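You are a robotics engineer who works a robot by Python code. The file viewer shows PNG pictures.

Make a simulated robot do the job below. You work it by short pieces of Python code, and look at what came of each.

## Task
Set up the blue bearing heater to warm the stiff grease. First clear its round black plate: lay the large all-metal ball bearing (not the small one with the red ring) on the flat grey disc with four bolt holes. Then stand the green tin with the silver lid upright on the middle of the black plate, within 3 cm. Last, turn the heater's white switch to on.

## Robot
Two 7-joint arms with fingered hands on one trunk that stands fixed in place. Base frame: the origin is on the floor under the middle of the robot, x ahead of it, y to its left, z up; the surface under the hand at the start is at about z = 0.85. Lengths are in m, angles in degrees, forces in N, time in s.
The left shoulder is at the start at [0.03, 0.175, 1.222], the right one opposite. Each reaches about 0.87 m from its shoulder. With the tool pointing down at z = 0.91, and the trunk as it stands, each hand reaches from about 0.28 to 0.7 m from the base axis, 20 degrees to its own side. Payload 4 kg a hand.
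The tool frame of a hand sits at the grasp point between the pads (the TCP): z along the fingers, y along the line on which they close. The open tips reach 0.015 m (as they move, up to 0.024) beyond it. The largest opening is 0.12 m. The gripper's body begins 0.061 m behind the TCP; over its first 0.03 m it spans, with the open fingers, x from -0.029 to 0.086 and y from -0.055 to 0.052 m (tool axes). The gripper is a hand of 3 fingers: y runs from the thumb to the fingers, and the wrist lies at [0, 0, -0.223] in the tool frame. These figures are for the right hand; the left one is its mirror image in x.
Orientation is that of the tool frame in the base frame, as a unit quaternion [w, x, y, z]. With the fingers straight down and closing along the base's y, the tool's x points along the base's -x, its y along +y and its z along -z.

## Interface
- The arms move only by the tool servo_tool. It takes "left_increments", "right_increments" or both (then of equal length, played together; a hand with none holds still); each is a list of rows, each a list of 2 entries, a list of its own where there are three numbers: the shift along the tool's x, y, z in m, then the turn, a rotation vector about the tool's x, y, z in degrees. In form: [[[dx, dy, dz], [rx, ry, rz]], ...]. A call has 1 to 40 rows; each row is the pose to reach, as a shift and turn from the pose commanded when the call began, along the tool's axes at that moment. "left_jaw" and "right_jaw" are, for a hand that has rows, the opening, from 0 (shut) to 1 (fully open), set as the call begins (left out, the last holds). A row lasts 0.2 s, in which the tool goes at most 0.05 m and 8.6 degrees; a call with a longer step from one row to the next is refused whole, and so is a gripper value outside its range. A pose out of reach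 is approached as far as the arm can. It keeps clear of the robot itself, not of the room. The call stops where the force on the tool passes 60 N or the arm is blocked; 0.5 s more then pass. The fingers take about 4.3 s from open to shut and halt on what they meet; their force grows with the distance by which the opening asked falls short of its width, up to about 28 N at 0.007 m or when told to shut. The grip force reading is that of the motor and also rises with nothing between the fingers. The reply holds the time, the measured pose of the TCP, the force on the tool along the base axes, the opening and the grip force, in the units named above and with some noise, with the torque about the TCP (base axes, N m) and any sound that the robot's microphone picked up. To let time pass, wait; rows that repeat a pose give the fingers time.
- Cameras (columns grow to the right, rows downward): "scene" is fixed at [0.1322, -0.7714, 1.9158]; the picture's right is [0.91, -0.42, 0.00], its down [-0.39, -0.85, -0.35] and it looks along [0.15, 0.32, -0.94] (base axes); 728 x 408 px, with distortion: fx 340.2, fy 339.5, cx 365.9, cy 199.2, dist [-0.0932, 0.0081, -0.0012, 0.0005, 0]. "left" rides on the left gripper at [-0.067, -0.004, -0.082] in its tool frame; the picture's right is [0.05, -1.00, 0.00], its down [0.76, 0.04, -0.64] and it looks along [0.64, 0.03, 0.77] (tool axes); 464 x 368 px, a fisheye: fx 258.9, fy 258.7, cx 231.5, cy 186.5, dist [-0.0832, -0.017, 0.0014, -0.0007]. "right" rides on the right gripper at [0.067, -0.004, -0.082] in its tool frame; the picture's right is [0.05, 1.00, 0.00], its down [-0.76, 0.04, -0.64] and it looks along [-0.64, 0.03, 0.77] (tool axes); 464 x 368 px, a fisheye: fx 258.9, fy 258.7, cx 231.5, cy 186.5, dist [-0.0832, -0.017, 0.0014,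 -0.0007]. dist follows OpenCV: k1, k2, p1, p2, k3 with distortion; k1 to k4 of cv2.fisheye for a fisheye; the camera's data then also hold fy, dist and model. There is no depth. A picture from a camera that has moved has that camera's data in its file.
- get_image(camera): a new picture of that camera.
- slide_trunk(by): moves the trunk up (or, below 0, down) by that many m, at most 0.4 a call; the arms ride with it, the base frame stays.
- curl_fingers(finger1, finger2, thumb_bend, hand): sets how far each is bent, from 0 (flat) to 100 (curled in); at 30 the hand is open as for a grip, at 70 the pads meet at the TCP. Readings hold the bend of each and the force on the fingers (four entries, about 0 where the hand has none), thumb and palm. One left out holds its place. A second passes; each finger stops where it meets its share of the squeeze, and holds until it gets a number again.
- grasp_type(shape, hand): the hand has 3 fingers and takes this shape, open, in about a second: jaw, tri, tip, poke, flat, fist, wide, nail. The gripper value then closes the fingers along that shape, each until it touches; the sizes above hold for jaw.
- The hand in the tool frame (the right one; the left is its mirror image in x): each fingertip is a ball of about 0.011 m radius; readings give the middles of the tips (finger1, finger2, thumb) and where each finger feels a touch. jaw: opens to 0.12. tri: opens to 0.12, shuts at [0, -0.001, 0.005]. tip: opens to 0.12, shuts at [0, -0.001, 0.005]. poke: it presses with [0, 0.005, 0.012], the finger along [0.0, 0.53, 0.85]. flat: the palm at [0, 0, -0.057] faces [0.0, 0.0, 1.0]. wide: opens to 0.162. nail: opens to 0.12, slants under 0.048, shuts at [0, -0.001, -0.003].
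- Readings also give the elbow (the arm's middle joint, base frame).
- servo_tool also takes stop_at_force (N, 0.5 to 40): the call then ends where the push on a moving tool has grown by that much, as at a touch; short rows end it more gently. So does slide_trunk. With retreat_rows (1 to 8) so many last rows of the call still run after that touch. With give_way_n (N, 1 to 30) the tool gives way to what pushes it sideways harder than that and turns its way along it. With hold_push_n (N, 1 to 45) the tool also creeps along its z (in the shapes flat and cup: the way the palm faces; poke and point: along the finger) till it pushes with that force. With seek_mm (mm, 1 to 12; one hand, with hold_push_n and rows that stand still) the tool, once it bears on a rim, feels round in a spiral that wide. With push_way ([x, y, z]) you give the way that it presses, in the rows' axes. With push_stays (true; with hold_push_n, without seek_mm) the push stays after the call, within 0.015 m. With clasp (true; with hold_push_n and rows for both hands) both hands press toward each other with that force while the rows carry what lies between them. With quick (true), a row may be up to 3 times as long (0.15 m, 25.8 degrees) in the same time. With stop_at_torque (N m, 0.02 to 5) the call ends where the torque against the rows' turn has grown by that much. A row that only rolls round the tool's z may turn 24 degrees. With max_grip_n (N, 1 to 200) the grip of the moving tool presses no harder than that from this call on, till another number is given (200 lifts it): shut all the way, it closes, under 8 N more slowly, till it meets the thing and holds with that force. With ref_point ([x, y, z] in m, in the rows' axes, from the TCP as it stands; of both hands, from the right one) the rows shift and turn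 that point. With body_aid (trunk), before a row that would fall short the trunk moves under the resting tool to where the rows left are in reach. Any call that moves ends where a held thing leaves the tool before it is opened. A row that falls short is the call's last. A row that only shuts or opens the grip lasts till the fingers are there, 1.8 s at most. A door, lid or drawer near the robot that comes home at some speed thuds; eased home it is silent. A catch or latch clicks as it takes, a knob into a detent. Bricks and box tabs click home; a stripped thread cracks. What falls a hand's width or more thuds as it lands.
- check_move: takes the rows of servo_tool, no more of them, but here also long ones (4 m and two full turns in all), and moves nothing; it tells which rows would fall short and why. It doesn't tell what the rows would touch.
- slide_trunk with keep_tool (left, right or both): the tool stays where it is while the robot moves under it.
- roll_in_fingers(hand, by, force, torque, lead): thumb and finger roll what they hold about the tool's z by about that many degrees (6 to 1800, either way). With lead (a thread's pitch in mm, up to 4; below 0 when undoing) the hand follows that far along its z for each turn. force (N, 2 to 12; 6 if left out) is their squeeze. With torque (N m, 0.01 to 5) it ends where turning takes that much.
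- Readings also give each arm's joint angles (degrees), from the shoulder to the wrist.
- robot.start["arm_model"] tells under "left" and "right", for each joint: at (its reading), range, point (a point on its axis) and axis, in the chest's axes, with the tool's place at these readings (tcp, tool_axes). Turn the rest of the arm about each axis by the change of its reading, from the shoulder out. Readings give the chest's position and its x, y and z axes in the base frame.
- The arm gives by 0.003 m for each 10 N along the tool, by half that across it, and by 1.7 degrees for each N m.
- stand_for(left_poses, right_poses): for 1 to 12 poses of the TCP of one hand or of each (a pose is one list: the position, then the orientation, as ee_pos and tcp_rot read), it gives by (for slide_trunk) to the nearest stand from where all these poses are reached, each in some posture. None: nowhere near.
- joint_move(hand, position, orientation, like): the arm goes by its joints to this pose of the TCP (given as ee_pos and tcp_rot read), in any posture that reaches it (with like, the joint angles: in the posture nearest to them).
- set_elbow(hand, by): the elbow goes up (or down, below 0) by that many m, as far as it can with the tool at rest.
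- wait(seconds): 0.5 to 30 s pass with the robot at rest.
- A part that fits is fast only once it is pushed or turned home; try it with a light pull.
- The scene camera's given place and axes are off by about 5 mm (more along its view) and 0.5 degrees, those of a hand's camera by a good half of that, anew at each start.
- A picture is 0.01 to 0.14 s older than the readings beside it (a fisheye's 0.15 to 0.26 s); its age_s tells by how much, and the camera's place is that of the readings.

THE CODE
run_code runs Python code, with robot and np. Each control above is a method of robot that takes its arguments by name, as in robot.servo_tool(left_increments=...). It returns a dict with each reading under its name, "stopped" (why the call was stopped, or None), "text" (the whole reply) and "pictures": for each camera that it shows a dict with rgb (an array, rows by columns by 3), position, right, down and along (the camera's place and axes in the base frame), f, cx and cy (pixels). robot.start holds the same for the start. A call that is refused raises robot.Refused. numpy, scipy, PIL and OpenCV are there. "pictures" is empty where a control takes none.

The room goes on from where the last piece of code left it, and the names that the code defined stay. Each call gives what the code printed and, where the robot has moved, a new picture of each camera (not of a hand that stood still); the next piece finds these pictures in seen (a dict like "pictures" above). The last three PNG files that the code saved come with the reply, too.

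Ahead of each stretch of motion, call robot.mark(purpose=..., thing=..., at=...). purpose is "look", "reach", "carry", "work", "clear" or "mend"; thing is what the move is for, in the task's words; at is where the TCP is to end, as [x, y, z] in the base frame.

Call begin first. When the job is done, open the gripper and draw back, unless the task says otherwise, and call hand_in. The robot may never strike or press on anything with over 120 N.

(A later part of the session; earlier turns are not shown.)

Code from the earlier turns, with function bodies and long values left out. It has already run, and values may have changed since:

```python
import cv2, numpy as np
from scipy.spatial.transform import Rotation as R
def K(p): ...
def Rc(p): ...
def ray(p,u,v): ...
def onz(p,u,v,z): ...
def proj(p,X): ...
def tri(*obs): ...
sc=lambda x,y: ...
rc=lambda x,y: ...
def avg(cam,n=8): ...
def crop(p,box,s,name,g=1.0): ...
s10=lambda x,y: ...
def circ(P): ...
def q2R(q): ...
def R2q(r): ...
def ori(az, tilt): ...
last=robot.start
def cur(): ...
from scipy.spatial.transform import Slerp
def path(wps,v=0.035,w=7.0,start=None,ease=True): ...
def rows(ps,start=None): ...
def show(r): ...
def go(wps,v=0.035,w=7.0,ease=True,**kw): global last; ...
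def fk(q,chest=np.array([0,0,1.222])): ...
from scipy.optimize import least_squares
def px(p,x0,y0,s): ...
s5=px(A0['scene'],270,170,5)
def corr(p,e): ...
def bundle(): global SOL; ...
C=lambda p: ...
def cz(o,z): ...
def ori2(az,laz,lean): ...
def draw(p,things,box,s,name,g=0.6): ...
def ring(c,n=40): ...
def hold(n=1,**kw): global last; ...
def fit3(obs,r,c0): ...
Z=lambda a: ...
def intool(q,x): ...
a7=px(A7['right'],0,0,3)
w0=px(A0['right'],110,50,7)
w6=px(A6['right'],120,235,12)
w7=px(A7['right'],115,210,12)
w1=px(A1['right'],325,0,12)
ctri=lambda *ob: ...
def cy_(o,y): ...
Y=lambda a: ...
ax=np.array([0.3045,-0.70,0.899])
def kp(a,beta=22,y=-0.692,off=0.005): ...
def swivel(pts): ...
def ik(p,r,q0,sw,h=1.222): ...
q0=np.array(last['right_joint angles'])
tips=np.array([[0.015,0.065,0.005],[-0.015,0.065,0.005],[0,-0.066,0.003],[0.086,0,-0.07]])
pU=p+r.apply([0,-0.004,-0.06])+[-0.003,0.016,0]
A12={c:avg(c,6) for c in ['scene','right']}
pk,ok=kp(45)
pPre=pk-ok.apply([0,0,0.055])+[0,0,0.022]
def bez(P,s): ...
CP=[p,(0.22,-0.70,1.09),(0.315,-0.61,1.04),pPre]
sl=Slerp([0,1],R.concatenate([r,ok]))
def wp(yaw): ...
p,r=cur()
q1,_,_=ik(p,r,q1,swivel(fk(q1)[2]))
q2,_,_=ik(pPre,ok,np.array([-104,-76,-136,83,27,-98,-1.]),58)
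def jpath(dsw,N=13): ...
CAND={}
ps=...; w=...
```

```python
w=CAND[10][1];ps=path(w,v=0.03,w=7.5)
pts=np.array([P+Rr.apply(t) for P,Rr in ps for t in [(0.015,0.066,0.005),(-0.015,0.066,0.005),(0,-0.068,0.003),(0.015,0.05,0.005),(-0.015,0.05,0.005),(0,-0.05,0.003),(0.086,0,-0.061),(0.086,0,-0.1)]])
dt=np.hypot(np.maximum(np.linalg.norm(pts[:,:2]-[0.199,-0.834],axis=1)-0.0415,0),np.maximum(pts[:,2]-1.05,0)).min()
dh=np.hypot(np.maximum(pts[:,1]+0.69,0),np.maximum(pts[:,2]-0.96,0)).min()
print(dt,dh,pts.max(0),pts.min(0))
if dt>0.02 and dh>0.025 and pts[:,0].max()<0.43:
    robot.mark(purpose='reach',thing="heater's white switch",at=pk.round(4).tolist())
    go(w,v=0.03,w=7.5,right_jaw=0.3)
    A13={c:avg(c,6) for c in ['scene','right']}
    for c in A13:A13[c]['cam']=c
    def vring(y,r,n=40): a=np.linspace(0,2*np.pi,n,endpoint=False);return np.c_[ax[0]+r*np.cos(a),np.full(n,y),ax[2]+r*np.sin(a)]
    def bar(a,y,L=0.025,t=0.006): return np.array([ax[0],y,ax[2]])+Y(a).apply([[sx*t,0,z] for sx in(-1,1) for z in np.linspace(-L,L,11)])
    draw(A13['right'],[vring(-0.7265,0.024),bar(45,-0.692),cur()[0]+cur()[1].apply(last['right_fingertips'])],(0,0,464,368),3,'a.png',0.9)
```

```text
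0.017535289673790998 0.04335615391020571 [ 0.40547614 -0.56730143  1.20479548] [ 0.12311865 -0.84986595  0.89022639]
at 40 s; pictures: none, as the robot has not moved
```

```python
bump=[0.010,0.011,0.008,0.005,0.002]+[0]*7
w=[(P+[0,0,b],Rr) for (P,Rr),b in zip(CAND[10][1],bump)];ps=path(w,v=0.03,w=7.5)
pts=np.array([P+Rr.apply(t) for i,(P,Rr) in enumerate(ps) for g in [max(0.028,0.065-0.004*(i+2))] for t in [(0.015,g,0.005),(-0.015,g,0.005),(0,-g,0.003)]])
dt=np.hypot(np.maximum(np.linalg.norm(pts[:,:2]-[0.199,-0.834],axis=1)-0.0415,0),np.maximum(pts[:,2]-1.05,0)).min()
ck=robot.check_move(right_increments=rows(ps+[kp(a) for a in [45,30,15,0,-15,-30,-45,-55]]))['text'];print(dt,ck)
def vring(y,r,n=40): a=np.linspace(0,2*np.pi,n,endpoint=False);return np.c_[ax[0]+r*np.cos(a),np.full(n,y),ax[2]+r*np.sin(a)]
def bar(a,y,L=0.025,t=0.006): return np.array([ax[0],y,ax[2]])+Y(a).apply([[sx*t,0,z] for sx in(-1,1) for z in np.linspace(-L,L,11)])
if dt>0.02 and 'every row' in ck:
    robot.mark(purpose='reach',thing="heater's white switch",at=pk.round(4).tolist())
    go(w,v=0.03,w=7.5,right_jaw=0.3)
    A13={c:avg(c,6) for c in ['scene','right']}
    for c in A13:A13[c]['cam']=c
    draw(A13['right'],[vring(-0.7265,0.024),bar(45,-0.692),cur()[0]+cur()[1].apply(last['right_fingertips'])],(0,0,464,368),3,'a.png',0.9)
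```

```text
0.0321666596810682 every row is in reach
right fingertips at the last pose, as now bent (base frame): [[0.253, -0.702, 0.856], [0.277, -0.691, 0.841], [0.341, -0.695, 0.957]]
{'stopped': None, 'time_s': 45.7, 'ee_pos': [0.3235, -0.64, 0.9407], 'tcp_rot': [0.587, 0.696, -0.388, 0.144], 'ft_force': [0.4, 0.1, -0.1], 'torque': [-0.02, 0.0, -0.02], 'grip_width': 0.0357, 'grasp_force': 0.1, 'shape': 'jaw', 'bend': [58.0, 58.0, 58.0], 'finger forces': [0.0, 0.1, 0.0, 0.0, 0.0, 0.0], 'fingertips': [[0.0152, 0.0284, 0.005], [-0.0153, 0.0286, 0.0056], [0.0, -0.0304, 0.0027]], 'joint angles': [-105.7, -72.4, -133.4, 94.0, 31.0, -107.0, 1.5], 'elbow': [0.1423, -0.4894, 1.1921], 'chest position': [0.001, -0.0006, 1.2241]}
at 46 s; pictures: scene, right, a.png
```

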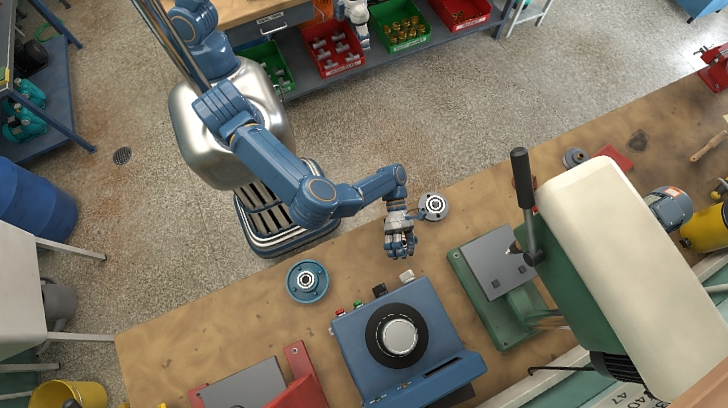

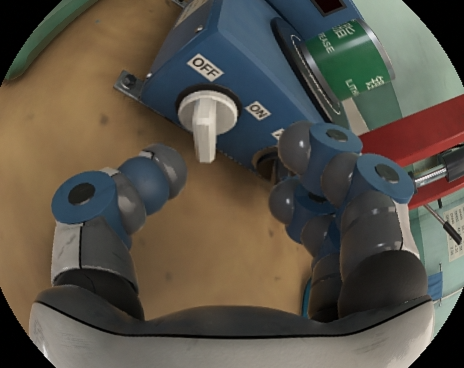

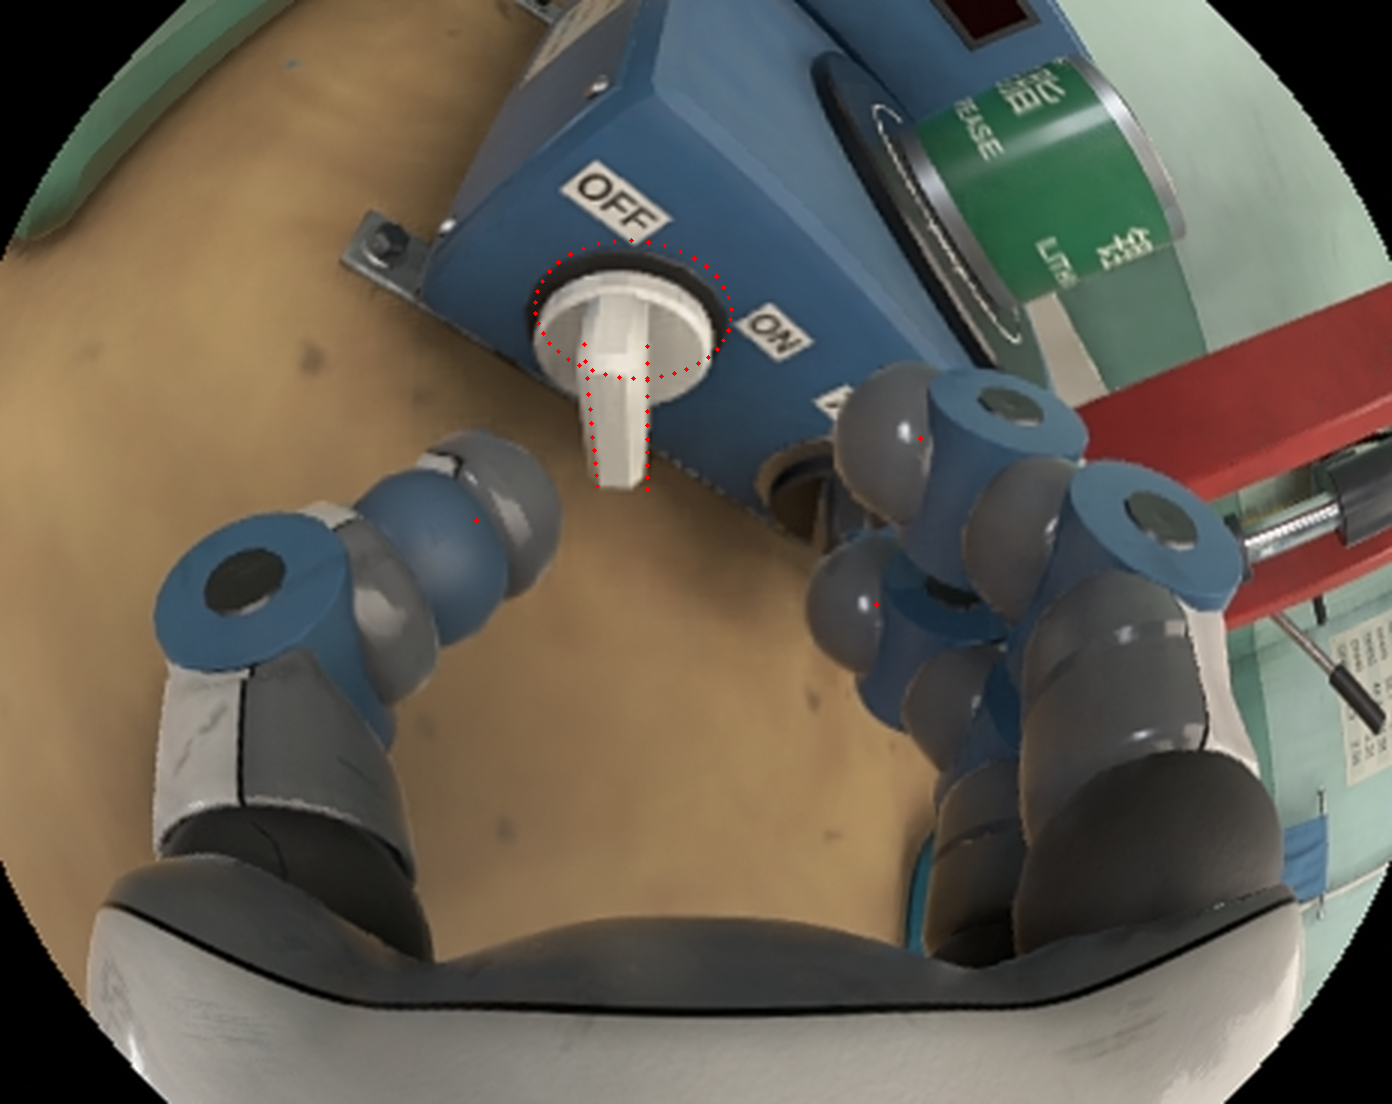

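```python
a13=px(A13['right'],0,0,3)
print('ON',ctri(w0(241,845),w6(413,692),w7(516,696),a13(774,334)))
print('OFF',ctri(w0(267,985),w6(773,668),w7(872,650),w1(830,590),a13(616,202)))
for y in [-0.723,-0.7265,-0.73]: print(y,cy_(a13(774,334),y).round(4),cy_(a13(616,202),y).round(4),circ([cy_(a13(*q),y)[[0,2]] for q in [(527,320),(560,268),(630,249),(700,272),(732,325)]]))
print([cz(w1(*q),0.918).round(4) for q in [(740,365),(838,230),(720,380),(695,420),(705,478)]])
print([cz(s10(*q),0.92).round(4) for q in [(553,88),(590,165),(545,185),(555,208)]])
draw(A13['right'],[],(165,70,255,175),10,'a.png',1.6)
```

```text
ON (array([ 0.2783, -0.7261,  0.9235]), [0.0005, 0.0008, 0.0014, 0.0019])
OFF (array([ 0.3322, -0.7261,  0.9236]), [0.0009, 0.0003, 0.0011, 0.0007, 0.0016])
-0.723 [ 0.2796 -0.723   0.9231] [ 0.333  -0.723   0.9235] (array([0.3041, 0.8981]), np.float64(0.0497))
-0.7265 [ 0.2768 -0.7265  0.921 ] [ 0.3315 -0.7265  0.9215] (array([0.3019, 0.8954]), np.float64(0.051))
-0.73 [ 0.2739 -0.73    0.919 ] [ 0.33   -0.73    0.9194] (array([0.2997, 0.8926]), np.float64(0.0523))
[array([ 0.3165, -0.7128,  0.918 ]), array([ 0.3173, -0.6926,  0.918 ]), array([ 0.3157, -0.7156,  0.918 ]), array([ 0.3159, -0.721 ,  0.918 ]), array([ 0.32  , -0.7255,  0.918 ])]
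[array([ 0.3199, -0.6913,  0.92  ]), array([ 0.3193, -0.7158,  0.92  ]), array([ 0.3048, -0.7153,  0.92  ]), array([ 0.3044, -0.7224,  0.92  ])]
at 46 s; pictures: a.png
```

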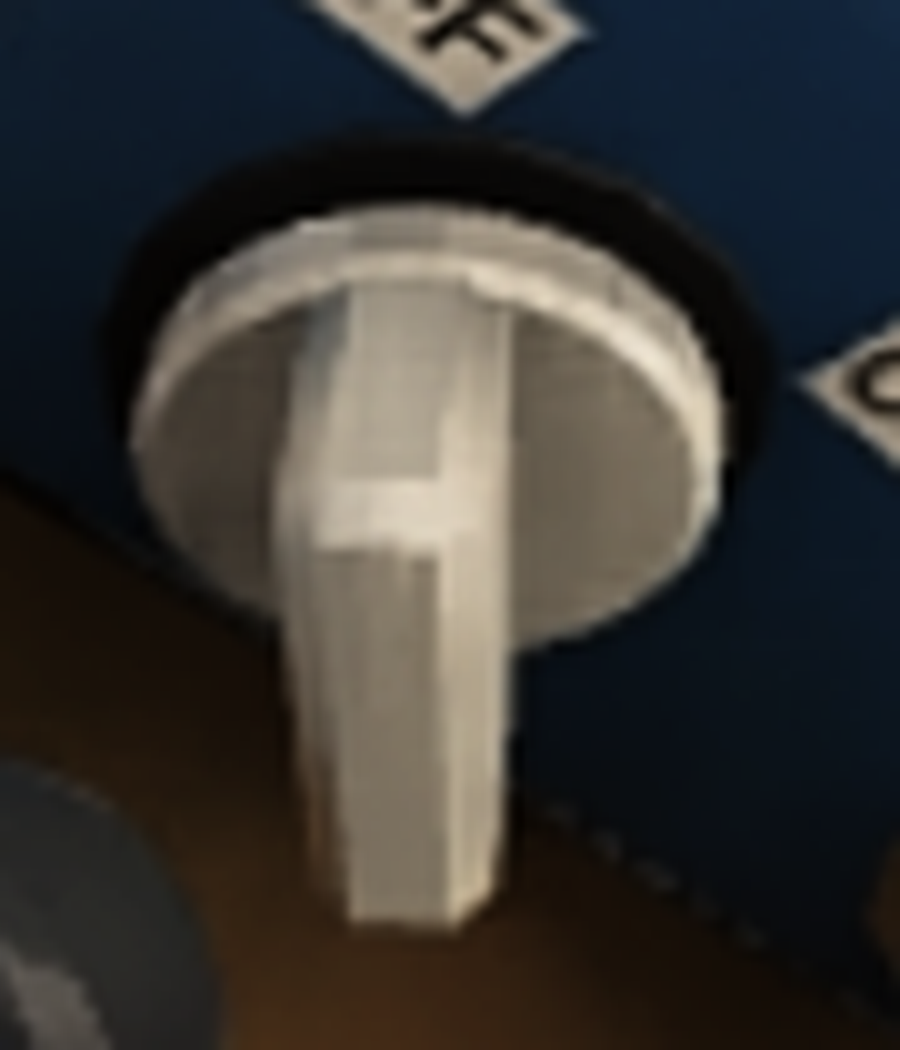

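```python
k10=px(A13['right'],165,70,10)
for y in [-0.711,-0.714,-0.717]: print(y,circ([cy_(k10(*q),y)[[0,2]] for q in [(132,455),(185,335),(400,252),(600,305),(721,465),(660,590),(540,645),(200,570)]]))
for y in [-0.688,-0.690,-0.692,-0.694]:
    a,b=cy_(k10(382,549),y),cy_(k10(400,922),y);d=a-b
    print(y,((a+b)/2).round(4),np.linalg.norm(d).round(4),np.degrees(np.arctan2(d[0],d[2])).round(1),np.linalg.norm(cy_(k10(275,600),y-0.003)-cy_(k10(514,600),y-0.003)).round(4))
for beta in [16,19,22]:
    P,Rr=kp(45,beta,y=-0.690,off=0.003)
    print(beta,(P+Rr.apply([[0.015,0.016,0.007],[-0.015,0.016,0.007],[0,-0.018,0.003]])).round(4).tolist())
    for a in [45,-45,-52]:
        P,Rr=kp(a,beta,y=-0.690,off=0.003);c=P+Rr.apply([[-0.029,-0.055,-0.061],[-0.029,0.052,-0.061],[-0.029,-0.055,-0.091],[-0.032,0.054,-0.04]]);print('  ',a,c.round(3).tolist())
draw(A13['scene'],[],(365,160,455,290),8,'b.png',0.8)
```

```text
-0.711 (array([0.3073, 0.9006]), np.float64(0.0404))
-0.714 (array([0.3053, 0.8981]), np.float64(0.0414))
-0.717 (array([0.3033, 0.8956]), np.float64(0.0424))
-0.688 [ 0.306  -0.688   0.8991] 0.0393 44.6 0.0146
-0.69 [ 0.3044 -0.69    0.897 ] 0.0401 44.6 0.0149
-0.692 [ 0.3027 -0.692   0.8949] 0.0409 44.6 0.0152
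-0.694 [ 0.301  -0.694   0.8928] 0.0417 44.6 0.0155
16 [[0.3041, -0.7009, 0.9213], [0.2837, -0.6926, 0.9009], [0.3188, -0.6929, 0.8878]]
   45 [[0.338, -0.623, 0.854], [0.262, -0.623, 0.93], [0.344, -0.595, 0.86], [0.254, -0.643, 0.925]]
   -45 [[0.349, -0.623, 0.932], [0.273, -0.623, 0.857], [0.343, -0.595, 0.938], [0.278, -0.643, 0.849]]
   -52 [[0.345, -0.623, 0.937], [0.279, -0.623, 0.853], [0.338, -0.595, 0.942], [0.284, -0.643, 0.846]]
19 [[0.3037, -0.7015, 0.9209], [0.2837, -0.6917, 0.9008], [0.3187, -0.6928, 0.8877]]
   45 [[0.34, -0.623, 0.857], [0.265, -0.623, 0.933], [0.347, -0.595, 0.864], [0.256, -0.642, 0.927]]
   -45 [[0.347, -0.623, 0.935], [0.271, -0.623, 0.859], [0.34, -0.595, 0.942], [0.276, -0.642, 0.851]]
   -52 [[0.342, -0.623, 0.94], [0.276, -0.623, 0.855], [0.334, -0.595, 0.946], [0.282, -0.642, 0.848]]
22 [[0.3033, -0.7021, 0.9204], [0.2836, -0.6909, 0.9007], [0.3186, -0.6928, 0.8876]]
   45 [[0.343, -0.623, 0.859], [0.267, -0.623, 0.935], [0.351, -0.595, 0.867], [0.258, -0.641, 0.929]]
   -45 [[0.344, -0.623, 0.937], [0.268, -0.623, 0.861], [0.336, -0.595, 0.945], [0.275, -0.641, 0.853]]
   -52 [[0.339, -0.623, 0.942], [0.273, -0.623, 0.857], [0.33, -0.595, 0.949], [0.28, -0.641, 0.849]]
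at 46 s; pictures: b.png
```

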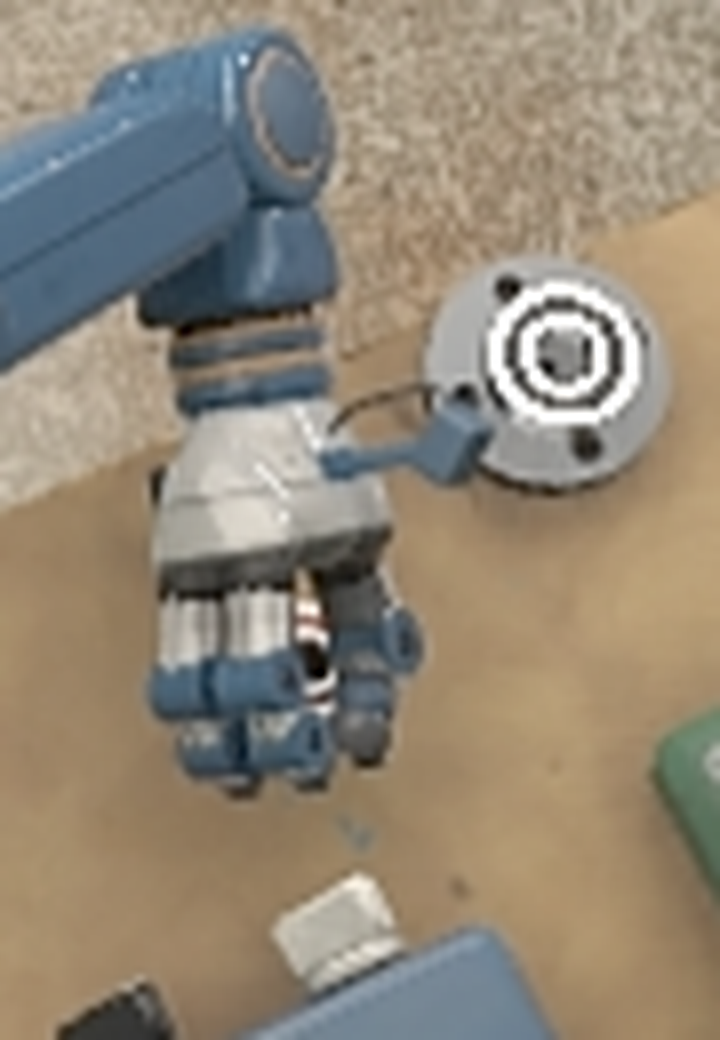

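```python
p,r=cur()
def itool(q,axis,val):
    o=a13(*q);o,d=ray(C(o[0]),o[1],o[2]);o=r.inv().apply(o-p);d=r.inv().apply(d);return (o+d*(val-o[axis])/d[axis])
for z in [-0.066,-0.072]: print(z,np.array([itool(q,2,z) for q in [(103,905),(200,960),(350,1003),(700,1012),(1100,1003),(1200,955),(1293,900)]]).round(3).tolist())
kn=np.array([itool(q,0,0.028) for q in [(1160,515),(1240,560),(1215,610),(1190,485),(1110,460),(1010,405),(1087,440),(1050,385)]]);print(kn.round(3).tolist())
tk=np.array([itool(q,0,0.014) for q in [(245,580),(155,610),(215,520),(210,670)]]);print(tk.round(3).tolist())
body=np.array([itool(q,2,-0.072) for q in [(103,905),(200,960),(350,1003),(700,1012),(1100,1003),(1200,955),(1293,900)]]);body[:,2]=-0.063
H=np.r_[kn,tk,body]*[-1,1,1]
ax=np.array([0.305,-0.70,0.898])
for beta,off in [(22,0.009),(24,0.009)]:
    for a in [45,0,-45,-52]:
        P,Rr=kp(a,beta,y=-0.6925,off=off);c=P+Rr.apply(H);i=np.argsort(c[:,2])[:3];print(beta,a,c[i].round(3).tolist())
```

```text
-0.066 [[0.004, -0.06, -0.066], [-0.001, -0.049, -0.066], [0.003, -0.029, -0.066], [0.015, -0.001, -0.066], [-0.003, 0.04, -0.066], [0.005, 0.049, -0.066], [0.011, 0.06, -0.066]]
-0.072 [[0.031, -0.035, -0.072], [0.028, -0.028, -0.072], [0.03, -0.018, -0.072], [0.037, -0.002, -0.072], [0.027, 0.02, -0.072], [0.031, 0.025, -0.072], [0.035, 0.031, -0.072]]
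[[0.028, 0.045, -0.027], [0.028, 0.053, -0.033], [0.028, 0.044, -0.041], [0.028, 0.054, -0.02], [0.028, 0.043, -0.017], [0.028, 0.034, -0.008], [0.028, 0.042, -0.013], [0.028, 0.042, -0.0]]
[[0.014, -0.049, -0.027], [0.014, -0.06, -0.033], [0.014, -0.06, -0.017], [0.014, -0.048, -0.04]]
22 45 [[0.349, -0.672, 0.857], [0.354, -0.657, 0.861], [0.344, -0.662, 0.867]]
22 0 [[0.263, -0.682, 0.881], [0.271, -0.675, 0.884], [0.263, -0.67, 0.886]]
22 -45 [[0.274, -0.663, 0.853], [0.287, -0.682, 0.856], [0.27, -0.651, 0.857]]
22 -52 [[0.279, -0.663, 0.85], [0.276, -0.651, 0.853], [0.292, -0.682, 0.854]]
24 45 [[0.349, -0.672, 0.858], [0.354, -0.657, 0.862], [0.345, -0.662, 0.868]]
24 0 [[0.263, -0.681, 0.882], [0.271, -0.674, 0.885], [0.263, -0.669, 0.887]]
24 -45 [[0.273, -0.663, 0.854], [0.287, -0.681, 0.857], [0.269, -0.651, 0.858]]
24 -52 [[0.279, -0.663, 0.85], [0.275, -0.651, 0.854], [0.292, -0.681, 0.855]]
at 46 s; pictures: none, as the robot has not moved
```

```python
def kp(a,beta=22,y=-0.6925,off=0.0105,gam=2.0):
    o=Z(-gam)*ori(-90,90-beta)      # gam>0: wrist toward the thumb's side
    P=np.array([-o.apply([0,-0.0005,0.005])[0],0,off])
    return np.array([ax[0],y,ax[2]])+Y(a).apply(P),Y(a)*o
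pk,ok=kp(45);print(pk,(pk+ok.apply([[0.015,0.017,0.007],[-0.015,0.017,0.007],[0,-0.019,0.003],[0,0,-0.223]])).round(4))
robot.mark(purpose='reach',thing="heater's white switch",at=pk.round(4).tolist())
go([(pk+[0.003,0.018,0.003],ok)],v=0.012,right_jaw=0.25)
A14={c:avg(c,6) for c in ['scene','right']}
for c in A14:A14[c]['cam']=c
draw(A14['right'],[vring(-0.714,0.0207),bar(45,-0.6895,0.02,0.004),cur()[0]+cur()[1].apply(last['right_fingertips'])],(0,0,464,368),3,'a.png',0.9)
```

```text
[ 0.31218569 -0.6925      0.90566356] [[ 0.3079 -0.704   0.926 ]
 [ 0.2885 -0.6928  0.906 ]
 [ 0.3247 -0.6959  0.8915]
 [ 0.3764 -0.4859  0.9596]]
{'stopped': None, 'time_s': 47.5, 'ee_pos': [0.3159, -0.6733, 0.9065], 'tcp_rot': [0.602, 0.678, -0.398, 0.137], 'ft_force': [0.5, 0.2, -0.4], 'torque': [-0.02, 0.0, -0.02], 'grip_width': 0.0285, 'grasp_force': 0.1, 'shape': 'jaw', 'bend': [60.0, 60.0, 60.0], 'finger forces': [0.0, 0.0, 0.1, 0.0, 0.0, 0.1], 'fingertips': [[0.0153, 0.025, 0.0054], [-0.0146, 0.0246, 0.0065], [0.0006, -0.0266, 0.0028]], 'joint angles': [-106.3, -77.3, -136.0, 82.9, 27.9, -102.2, 1.2], 'elbow': [0.1451, -0.4833, 1.1648], 'chest position': [0.001, -0.0006, 1.2241]}
at 48 s; pictures: scene, right, a.png
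```

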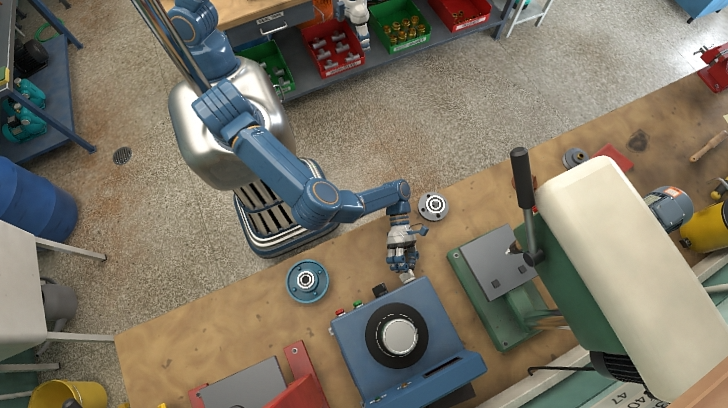

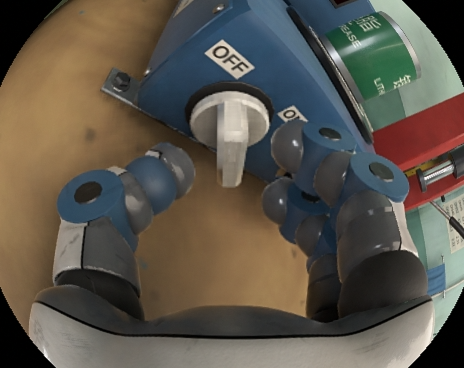

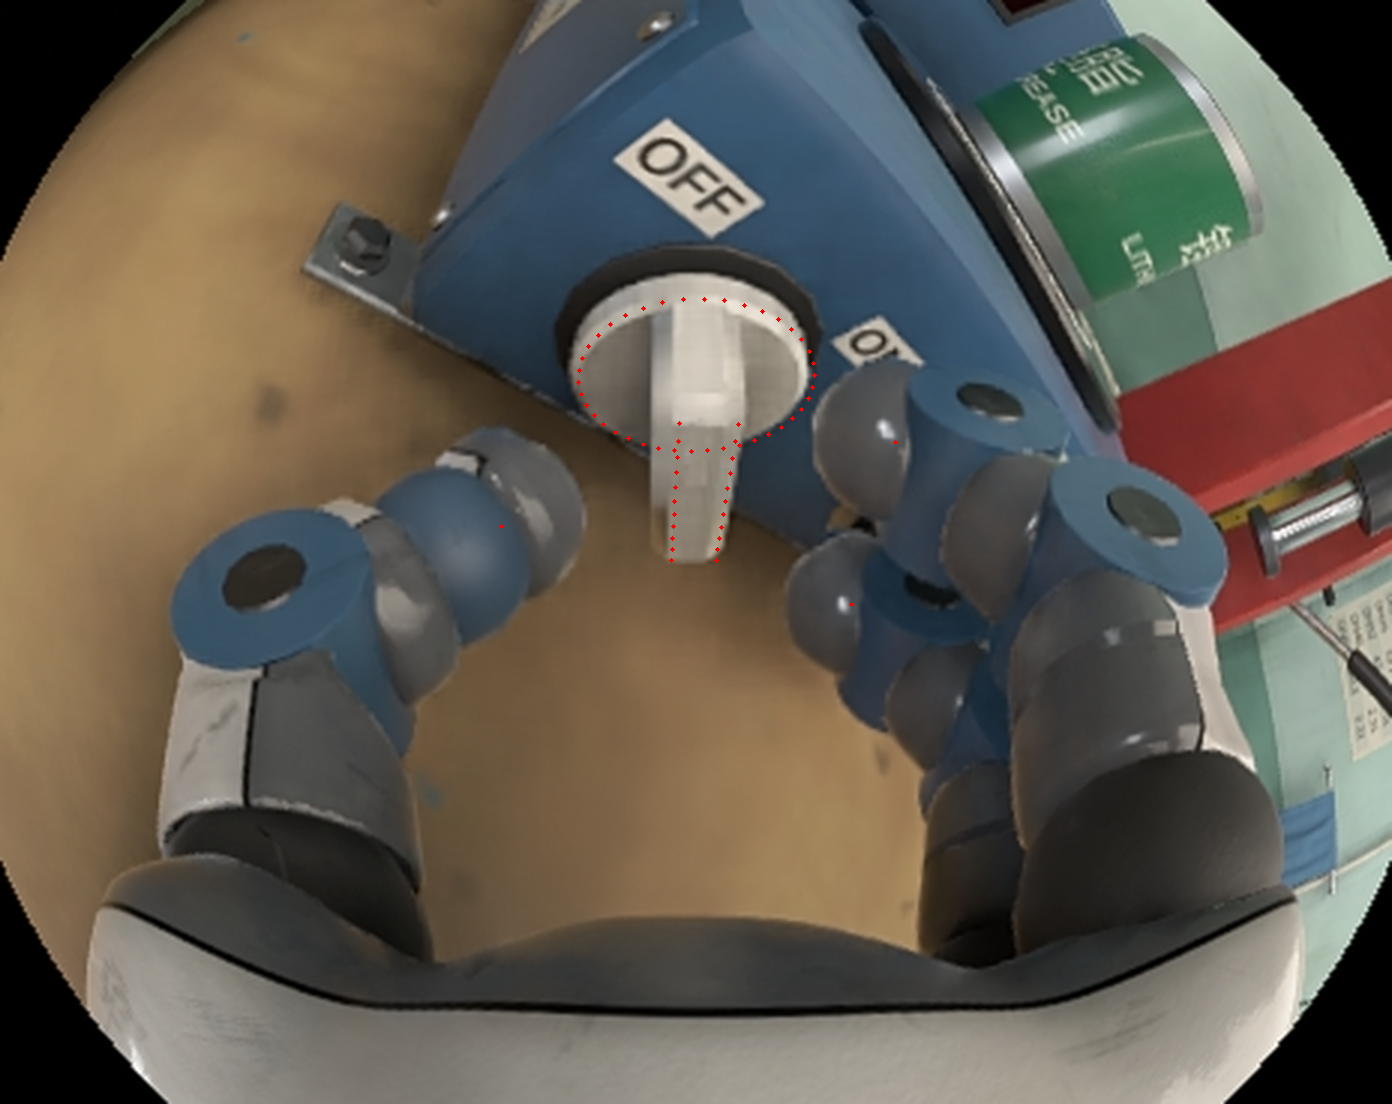

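```python
a14=px(A14['right'],0,0,3)
print(ctri(a14(428,792),s5(697,467),a7(492,594)),ctri(a14(271,404),a13(313,358)),ctri(a14(689,177),a13(616,202)))
ax=np.array([0.3053,-0.70,0.8976]);pk,ok=kp(45)
go([(pk+[-0.0003,-0.001,0.0006],ok)],v=0.005,stop_at_force=4)
if max(last['right_finger forces'])<5 and last['right_ee_pos'][1]<-0.689:
    hold(2,right_jaw=0.0,max_grip_n=20)
A15={c:avg(c,4) for c in ['right']}
for c in A15:A15[c]['cam']=c
p,r=cur();print((p+r.apply(last['right_fingertips'])).round(4))
draw(A15['right'],[vring(-0.714,0.0207),bar(45,-0.6895,0.02,0.004),cur()[0]+cur()[1].apply(last['right_fingertips'])],(0,0,464,368),3,'a.png',0.9)
```

```text
(array([ 0.3352, -0.6602,  0.8565]), [0.0181, 0.0102, 0.0092]) (array([ 0.3655, -0.7008,  0.8567]), [0.0005, 0.0005]) (array([ 0.3306, -0.7297,  0.9199]), [0.0004, 0.0004])
{'stopped': None, 'time_s': 49.2, 'ee_pos': [0.3099, -0.6954, 0.9077], 'tcp_rot': [0.6, 0.681, -0.396, 0.138], 'ft_force': [-0.4, -0.6, 0.5], 'torque': [0.01, 0.02, -0.01], 'grip_width': 0.029, 'grasp_force': 0.0, 'shape': 'jaw', 'bend': [60.0, 60.0, 60.0], 'finger forces': [0.1, 0.1, 0.1, 0.2, 0.0, 0.0], 'fingertips': [[0.0153, 0.025, 0.0054], [-0.0146, 0.0246, 0.0065], [0.0006, -0.0266, 0.0028]], 'joint angles': [-105.1, -76.8, -136.0, 80.9, 27.2, -98.9, -0.2], 'elbow': [0.1402, -0.4855, 1.1642], 'chest position': [0.001, -0.0006, 1.2241]}
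{'stopped': None, 'time_s': 51.1, 'ee_pos': [0.3085, -0.6953, 0.9088], 'tcp_rot': [0.603, 0.678, -0.397, 0.137], 'ft_force': [-1.4, -0.7, 1.6], 'mean force': [-0.44, 0.21, 0.8], 'torque': [-0.22, 0.02, -0.04], 'grip_width': 0.011, 'grasp_force': 20.6, 'shape': 'jaw', 'bend': [66.0, 67.0, 63.0], 'finger forces': [11.8, 7.6, 0.0, 0.0, 14.8, 0.0], 'fingertips': [[0.0162, 0.0102, 0.007], [-0.0147, 0.0101, 0.0063], [0.0004, -0.0198, 0.002]], 'touch': [[0.014, 0.0047, 0.0111], [-0.0149, 0.0018, 0.007], [0.0, -0.0107, 0.0028]], 'joint angles': [-105.2, -76.9, -136.2, 80.7, 27.1, -99.2, 0.0], 'elbow': [0.1403, -0.4827, 1.1636], 'chest position': [0.0007, -0.0004, 1.2242]}
[[ 0.3098 -0.7074  0.9252]
 [ 0.29   -0.6952  0.9047]
 [ 0.3221 -0.6981  0.8946]]
at 51 s; pictures: scene, right, a.png
```

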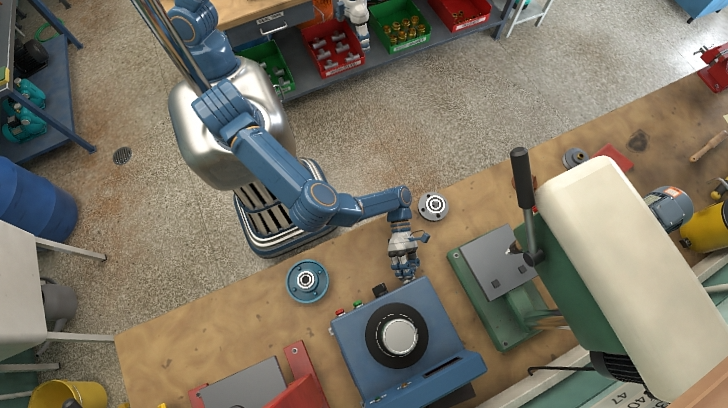

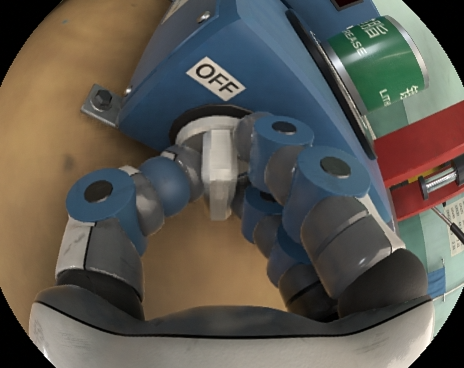

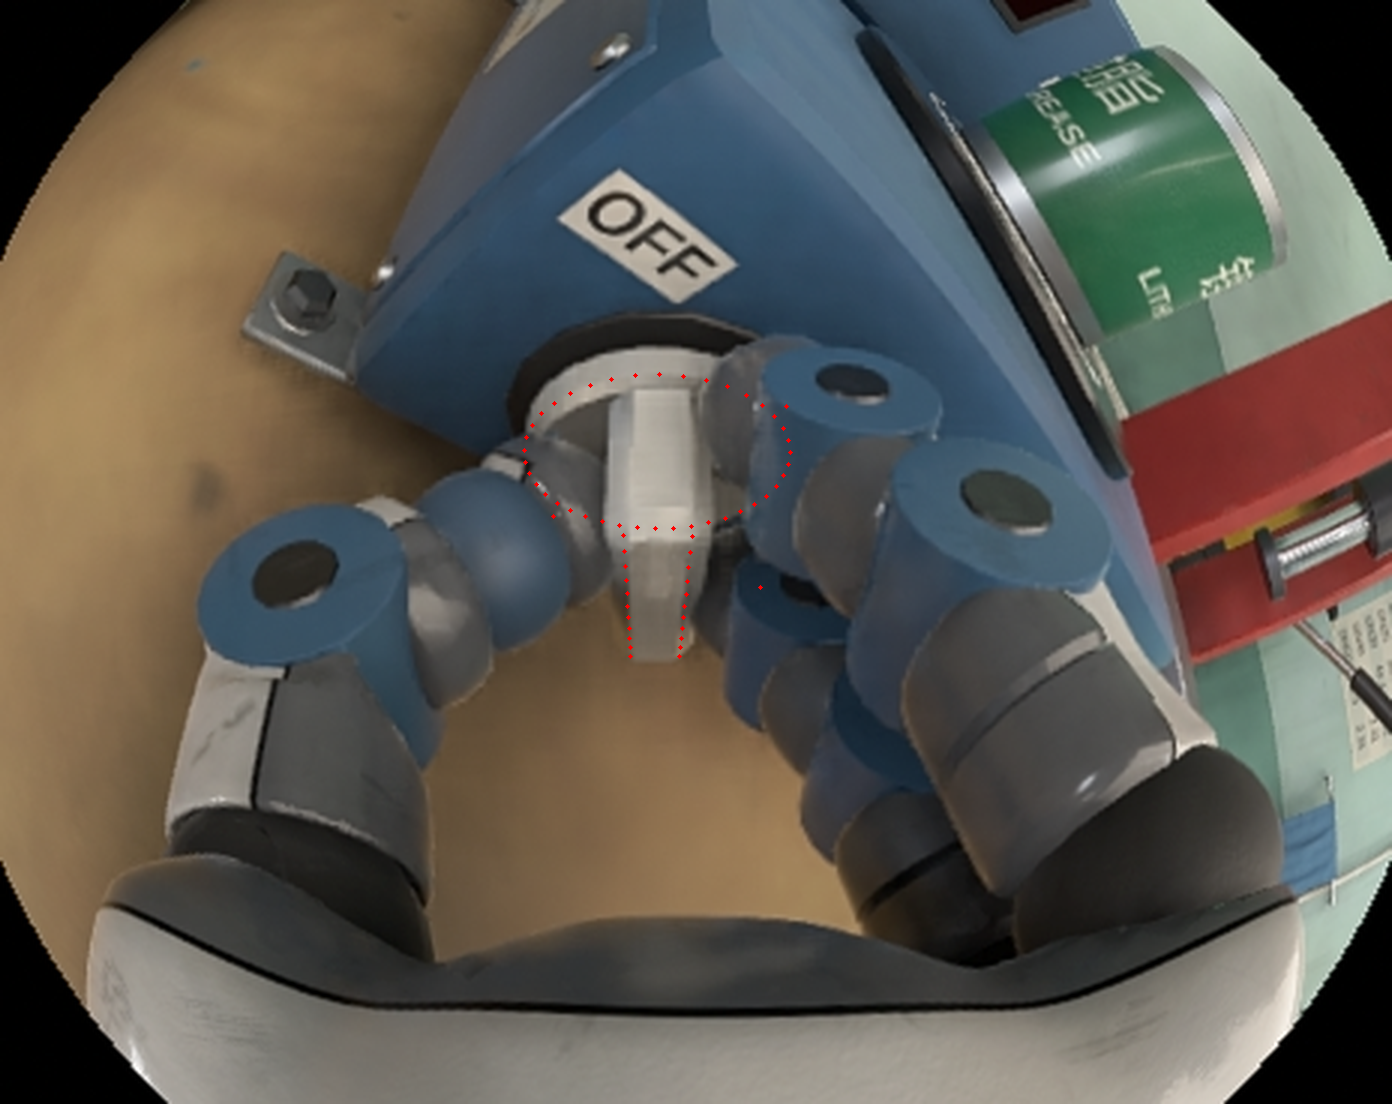

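```python
p,r=cur();a15=px(A15['right'],0,0,3)
def it2(o,x):
    o,d=ray(C(o[0]),o[1],o[2]);o=r.inv().apply(o-p);d=r.inv().apply(d);return o+d*(x-o[0])/d[0]
kn=np.array([it2(a15(*q),0.029) for q in [(1112,545),(1085,590),(1040,460),(942,410),(900,360)]])*[-1,1,1]
c0=np.array([0.3052,p[1],0.8979]);pg,rg=p,r
def turn(a): return c0+Y(-a).apply(pg-c0),Y(-a)*rg
P,Rr=turn(90);low=(P+Rr.apply(np.r_[kn,[[-0.029,0.052,-0.061]]]))[:,2];print(P,low.round(4))
ps=[turn(a) for a in [2,6,12,18,25,32,39,46,53,60,67,73,79,84,88,90]]
ck=robot.check_move(right_increments=rows(ps))['text'];print(ck)
if 'every row' in ck and low.min()>0.855:
    robot.mark(purpose='work',thing="heater's white switch",at=P.round(4).tolist())
    last=robot.servo_tool(right_increments=rows(ps),stop_at_force=15,stop_at_torque=0.7);print(last['text'])
    A16={c:avg(c,4) for c in ['scene','right']}
    for c in A16:A16[c]['cam']=c
    draw(A16['right'],[vring(-0.714,0.0207),bar(-45,-0.6895,0.02,0.004)],(0,0,464,368),3,'a.png',0.9)
    draw(A16['scene'],[],(300,200,500,408),5,'b.png',0.9)
```

```text
[ 0.2943 -0.6953  0.9012] [0.8691 0.8748 0.8673 0.8708 0.8689 0.8637]
every row is in reach
right fingertips at the last pose, as now bent (base frame): [[0.281, -0.707, 0.901], [0.301, -0.695, 0.881], [0.311, -0.698, 0.914]]
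time_s: 54.7
left_ee_pos: [0.4439, -0.0515, 1.1942]
left_tcp_rot: [0.0, 0.001, 1.0, 0.0]
left_ft_force: [-0.2, 0.2, -0.3]
left_torque: [0.0, 0.04, 0.03]
left_grip_width: 0.1201
left_grasp_force: 0.1
left_shape: jaw
left_bend: [30.0, 30.0, 30.0]
left_finger forces: [0.0, 0.1, 0.0, 0.1, 0.0, 0.1]
left_fingertips: [[-0.0153, 0.0707, 0.0053], [0.0154, 0.0714, 0.0049], [-0.0003, -0.0721, 0.0029]]
left_joint angles: [-36.1, 36.2, -3.0, 88.1, -16.0, 67.9, 131.2]
left_elbow: [0.2122, 0.135, 1.5011]
right_ee_pos: [0.2933, -0.6945, 0.9014]
right_tcp_rot: [-0.146, -0.383, 0.707, -0.576]
right_ft_force: [-2.8, 1.4, 4.6]
right_torque: [-0.04, 0.11, -0.2]
right_grip_width: 0.0112
right_grasp_force: 20.3
right_shape: jaw
right_bend: [66.0, 67.0, 63.0]
right_finger forces: [13.1, 7.9, 0.0, 0.1, 20.2, 0.0]
right_fingertips: [[0.0162, 0.0102, 0.007], [-0.0147, 0.0101, 0.0063], [0.0004, -0.0198, 0.002]]
right_touch: [[0.0132, 0.0059, 0.0134], [-0.0154, 0.0016, 0.0072], [0.0006, -0.0119, 0.0021]]
right_joint angles: [-79.9, -77.4, -126.5, 102.2, -6.4, -77.5, 82.2]
right_elbow: [-0.0016, -0.5002, 1.1569]
right joints allow a turn about the tool's z of: [90.0, -270.0]
trunk travel left (down, up): [-0.285, 0.255]
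chest position: [-0.0005, 0.0011, 1.2236]
chest axes: [[1.0, 0.0, 0.0002], [0.0, 1.0, -0.0005], [-0.0002, 0.0005, 1.0]]
heard: click
at 55 s; pictures: scene, right, a.png, b.png
```

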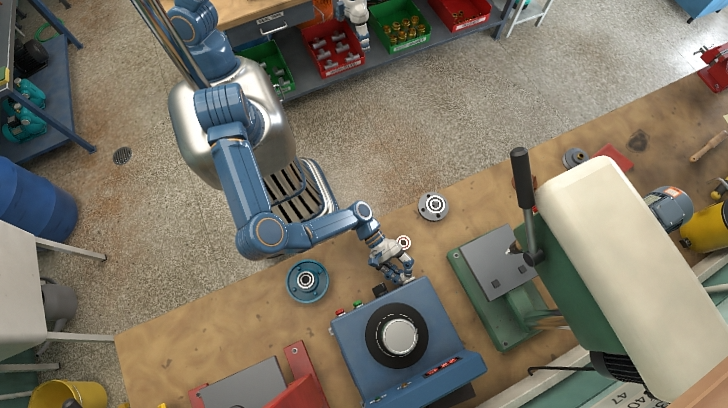

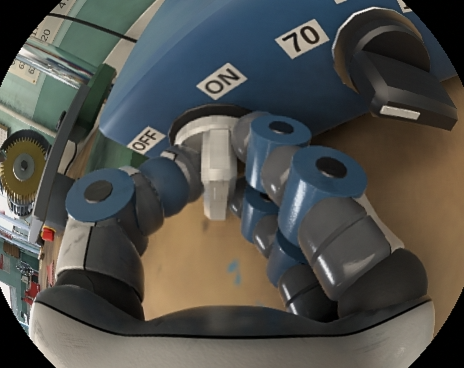

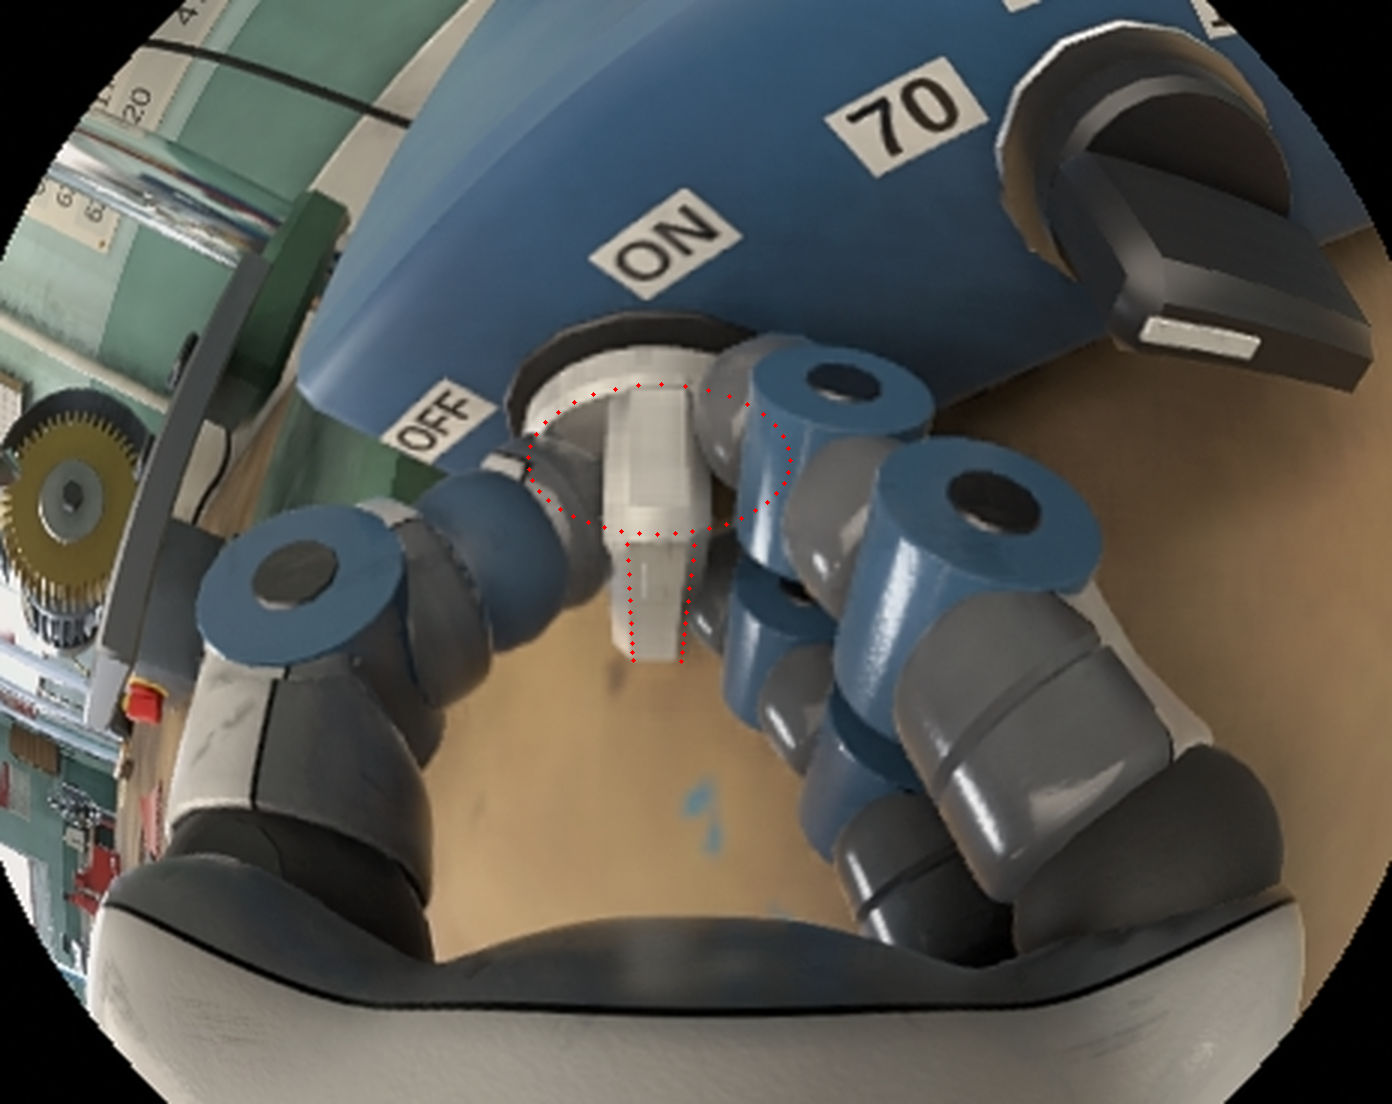

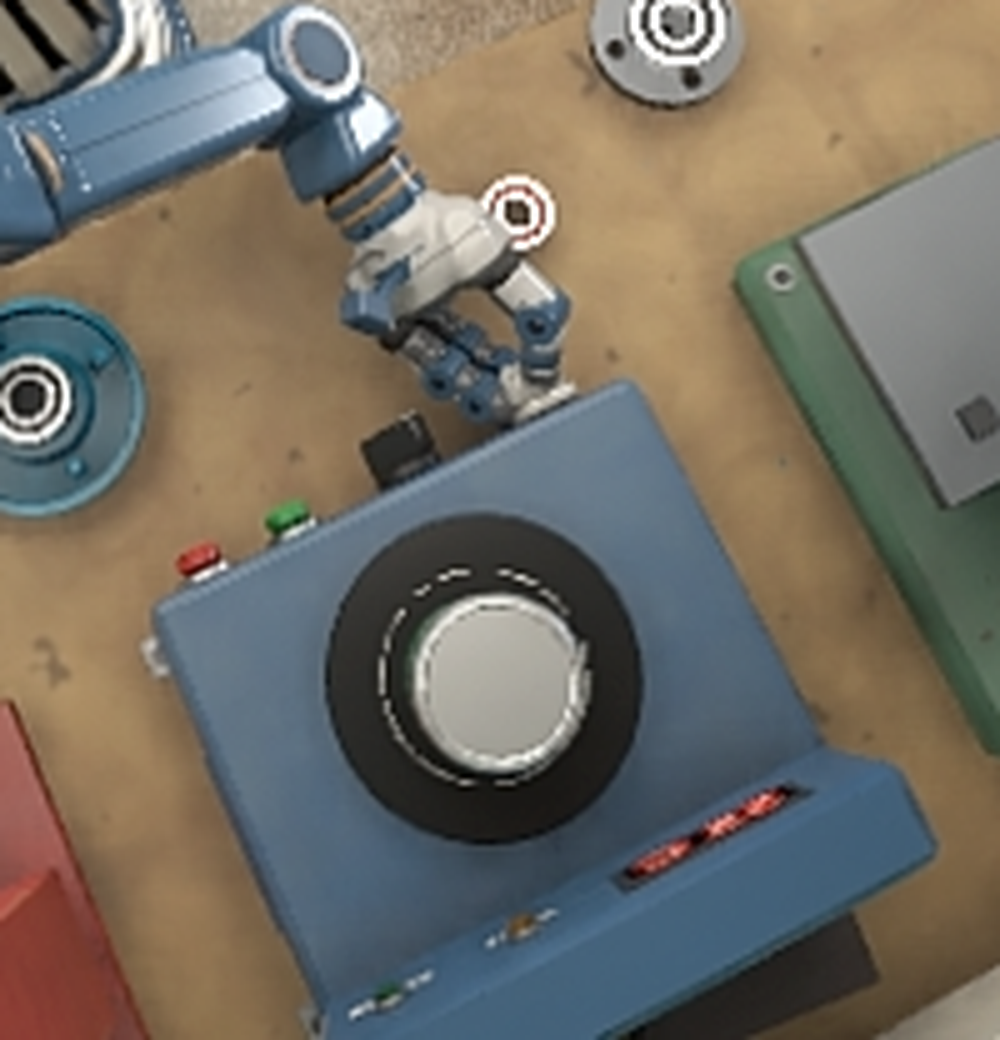

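```python
p,r=cur()
pE=np.array([0.275,-0.59,0.99])
w=[(p+[-0.007,0.03,0.010],r),(pE,r)]
ck=robot.check_move(right_increments=rows(path(w,v=0.025)))['text'];print(ck)
if 'every row' in ck:
    robot.mark(purpose='clear',thing="heater's white switch",at=pE.tolist())
    hold(1,right_jaw=0.22);print('heard' in last['text'])
    if max(last['right_finger forces'])<3:
        go(w,v=0.025,right_jaw=0.75);print('heard' in last['text'])
A17={c:avg(c,6) for c in ['scene','right']}
for c in A17:A17[c]['cam']=c
draw(A17['right'],[bar(-45,-0.6895,0.02,0.004),ring([0.2,-0.836,0.96,0.0412])],(0,0,464,368),3,'a.png',0.9)
draw(A17['scene'],[ring([0.2,-0.836,1.048,0.0412])],(270,170,530,408),5,'b.png',1.0)
```

```text
every row is in reach
right fingertips at the last pose, as now bent (base frame): [[0.261, -0.603, 0.99], [0.282, -0.592, 0.97], [0.292, -0.594, 1.003]]
{'stopped': None, 'time_s': 57.1, 'ee_pos': [0.2936, -0.6946, 0.9012], 'tcp_rot': [-0.148, -0.381, 0.709, -0.575], 'ft_force': [-0.1, 0.2, 0.8], 'mean force': [-0.53, 0.37, 0.36], 'torque': [0.0, -0.02, -0.02], 'grip_width': 0.0276, 'grasp_force': 0.0, 'shape': 'jaw', 'bend': [62.0, 61.0, 60.0], 'finger forces': [0.0, 0.0, 0.1, 0.1, 0.0, 0.0], 'fingertips': [[0.0151, 0.0227, 0.0043], [-0.0146, 0.0233, 0.0053], [0.0002, -0.0269, 0.0033]], 'joint angles': [-80.0, -77.4, -126.4, 102.3, -6.2, -77.8, 82.0], 'elbow': [-0.0016, -0.5002, 1.1569], 'chest position': [0.0008, 0.0007, 1.2233]}
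False
{'stopped': None, 'time_s': 59.1, 'ee_pos': [0.2758, -0.5909, 0.991], 'tcp_rot': [-0.14, -0.386, 0.707, -0.576], 'ft_force': [-0.1, -0.1, 0.1], 'torque': [0.0, 0.05, 0.03], 'grip_width': 0.0901, 'grasp_force': 0.2, 'shape': 'jaw', 'bend': [40.0, 40.0, 40.0], 'finger forces': [0.1, 0.0, 0.0, 0.0, 0.0, 0.0], 'fingertips': [[0.0144, 0.0555, 0.0047], [-0.0158, 0.0558, 0.0056], [-0.0003, -0.0571, 0.0036]], 'joint angles': [-75.2, -70.0, -120.5, 131.5, -1.0, -97.9, 78.4], 'elbow': [-0.0213, -0.5055, 1.2062], 'chest position': [0.0008, 0.0007, 1.2231]}
False
at 59 s; pictures: scene, right, a.png, b.png
```

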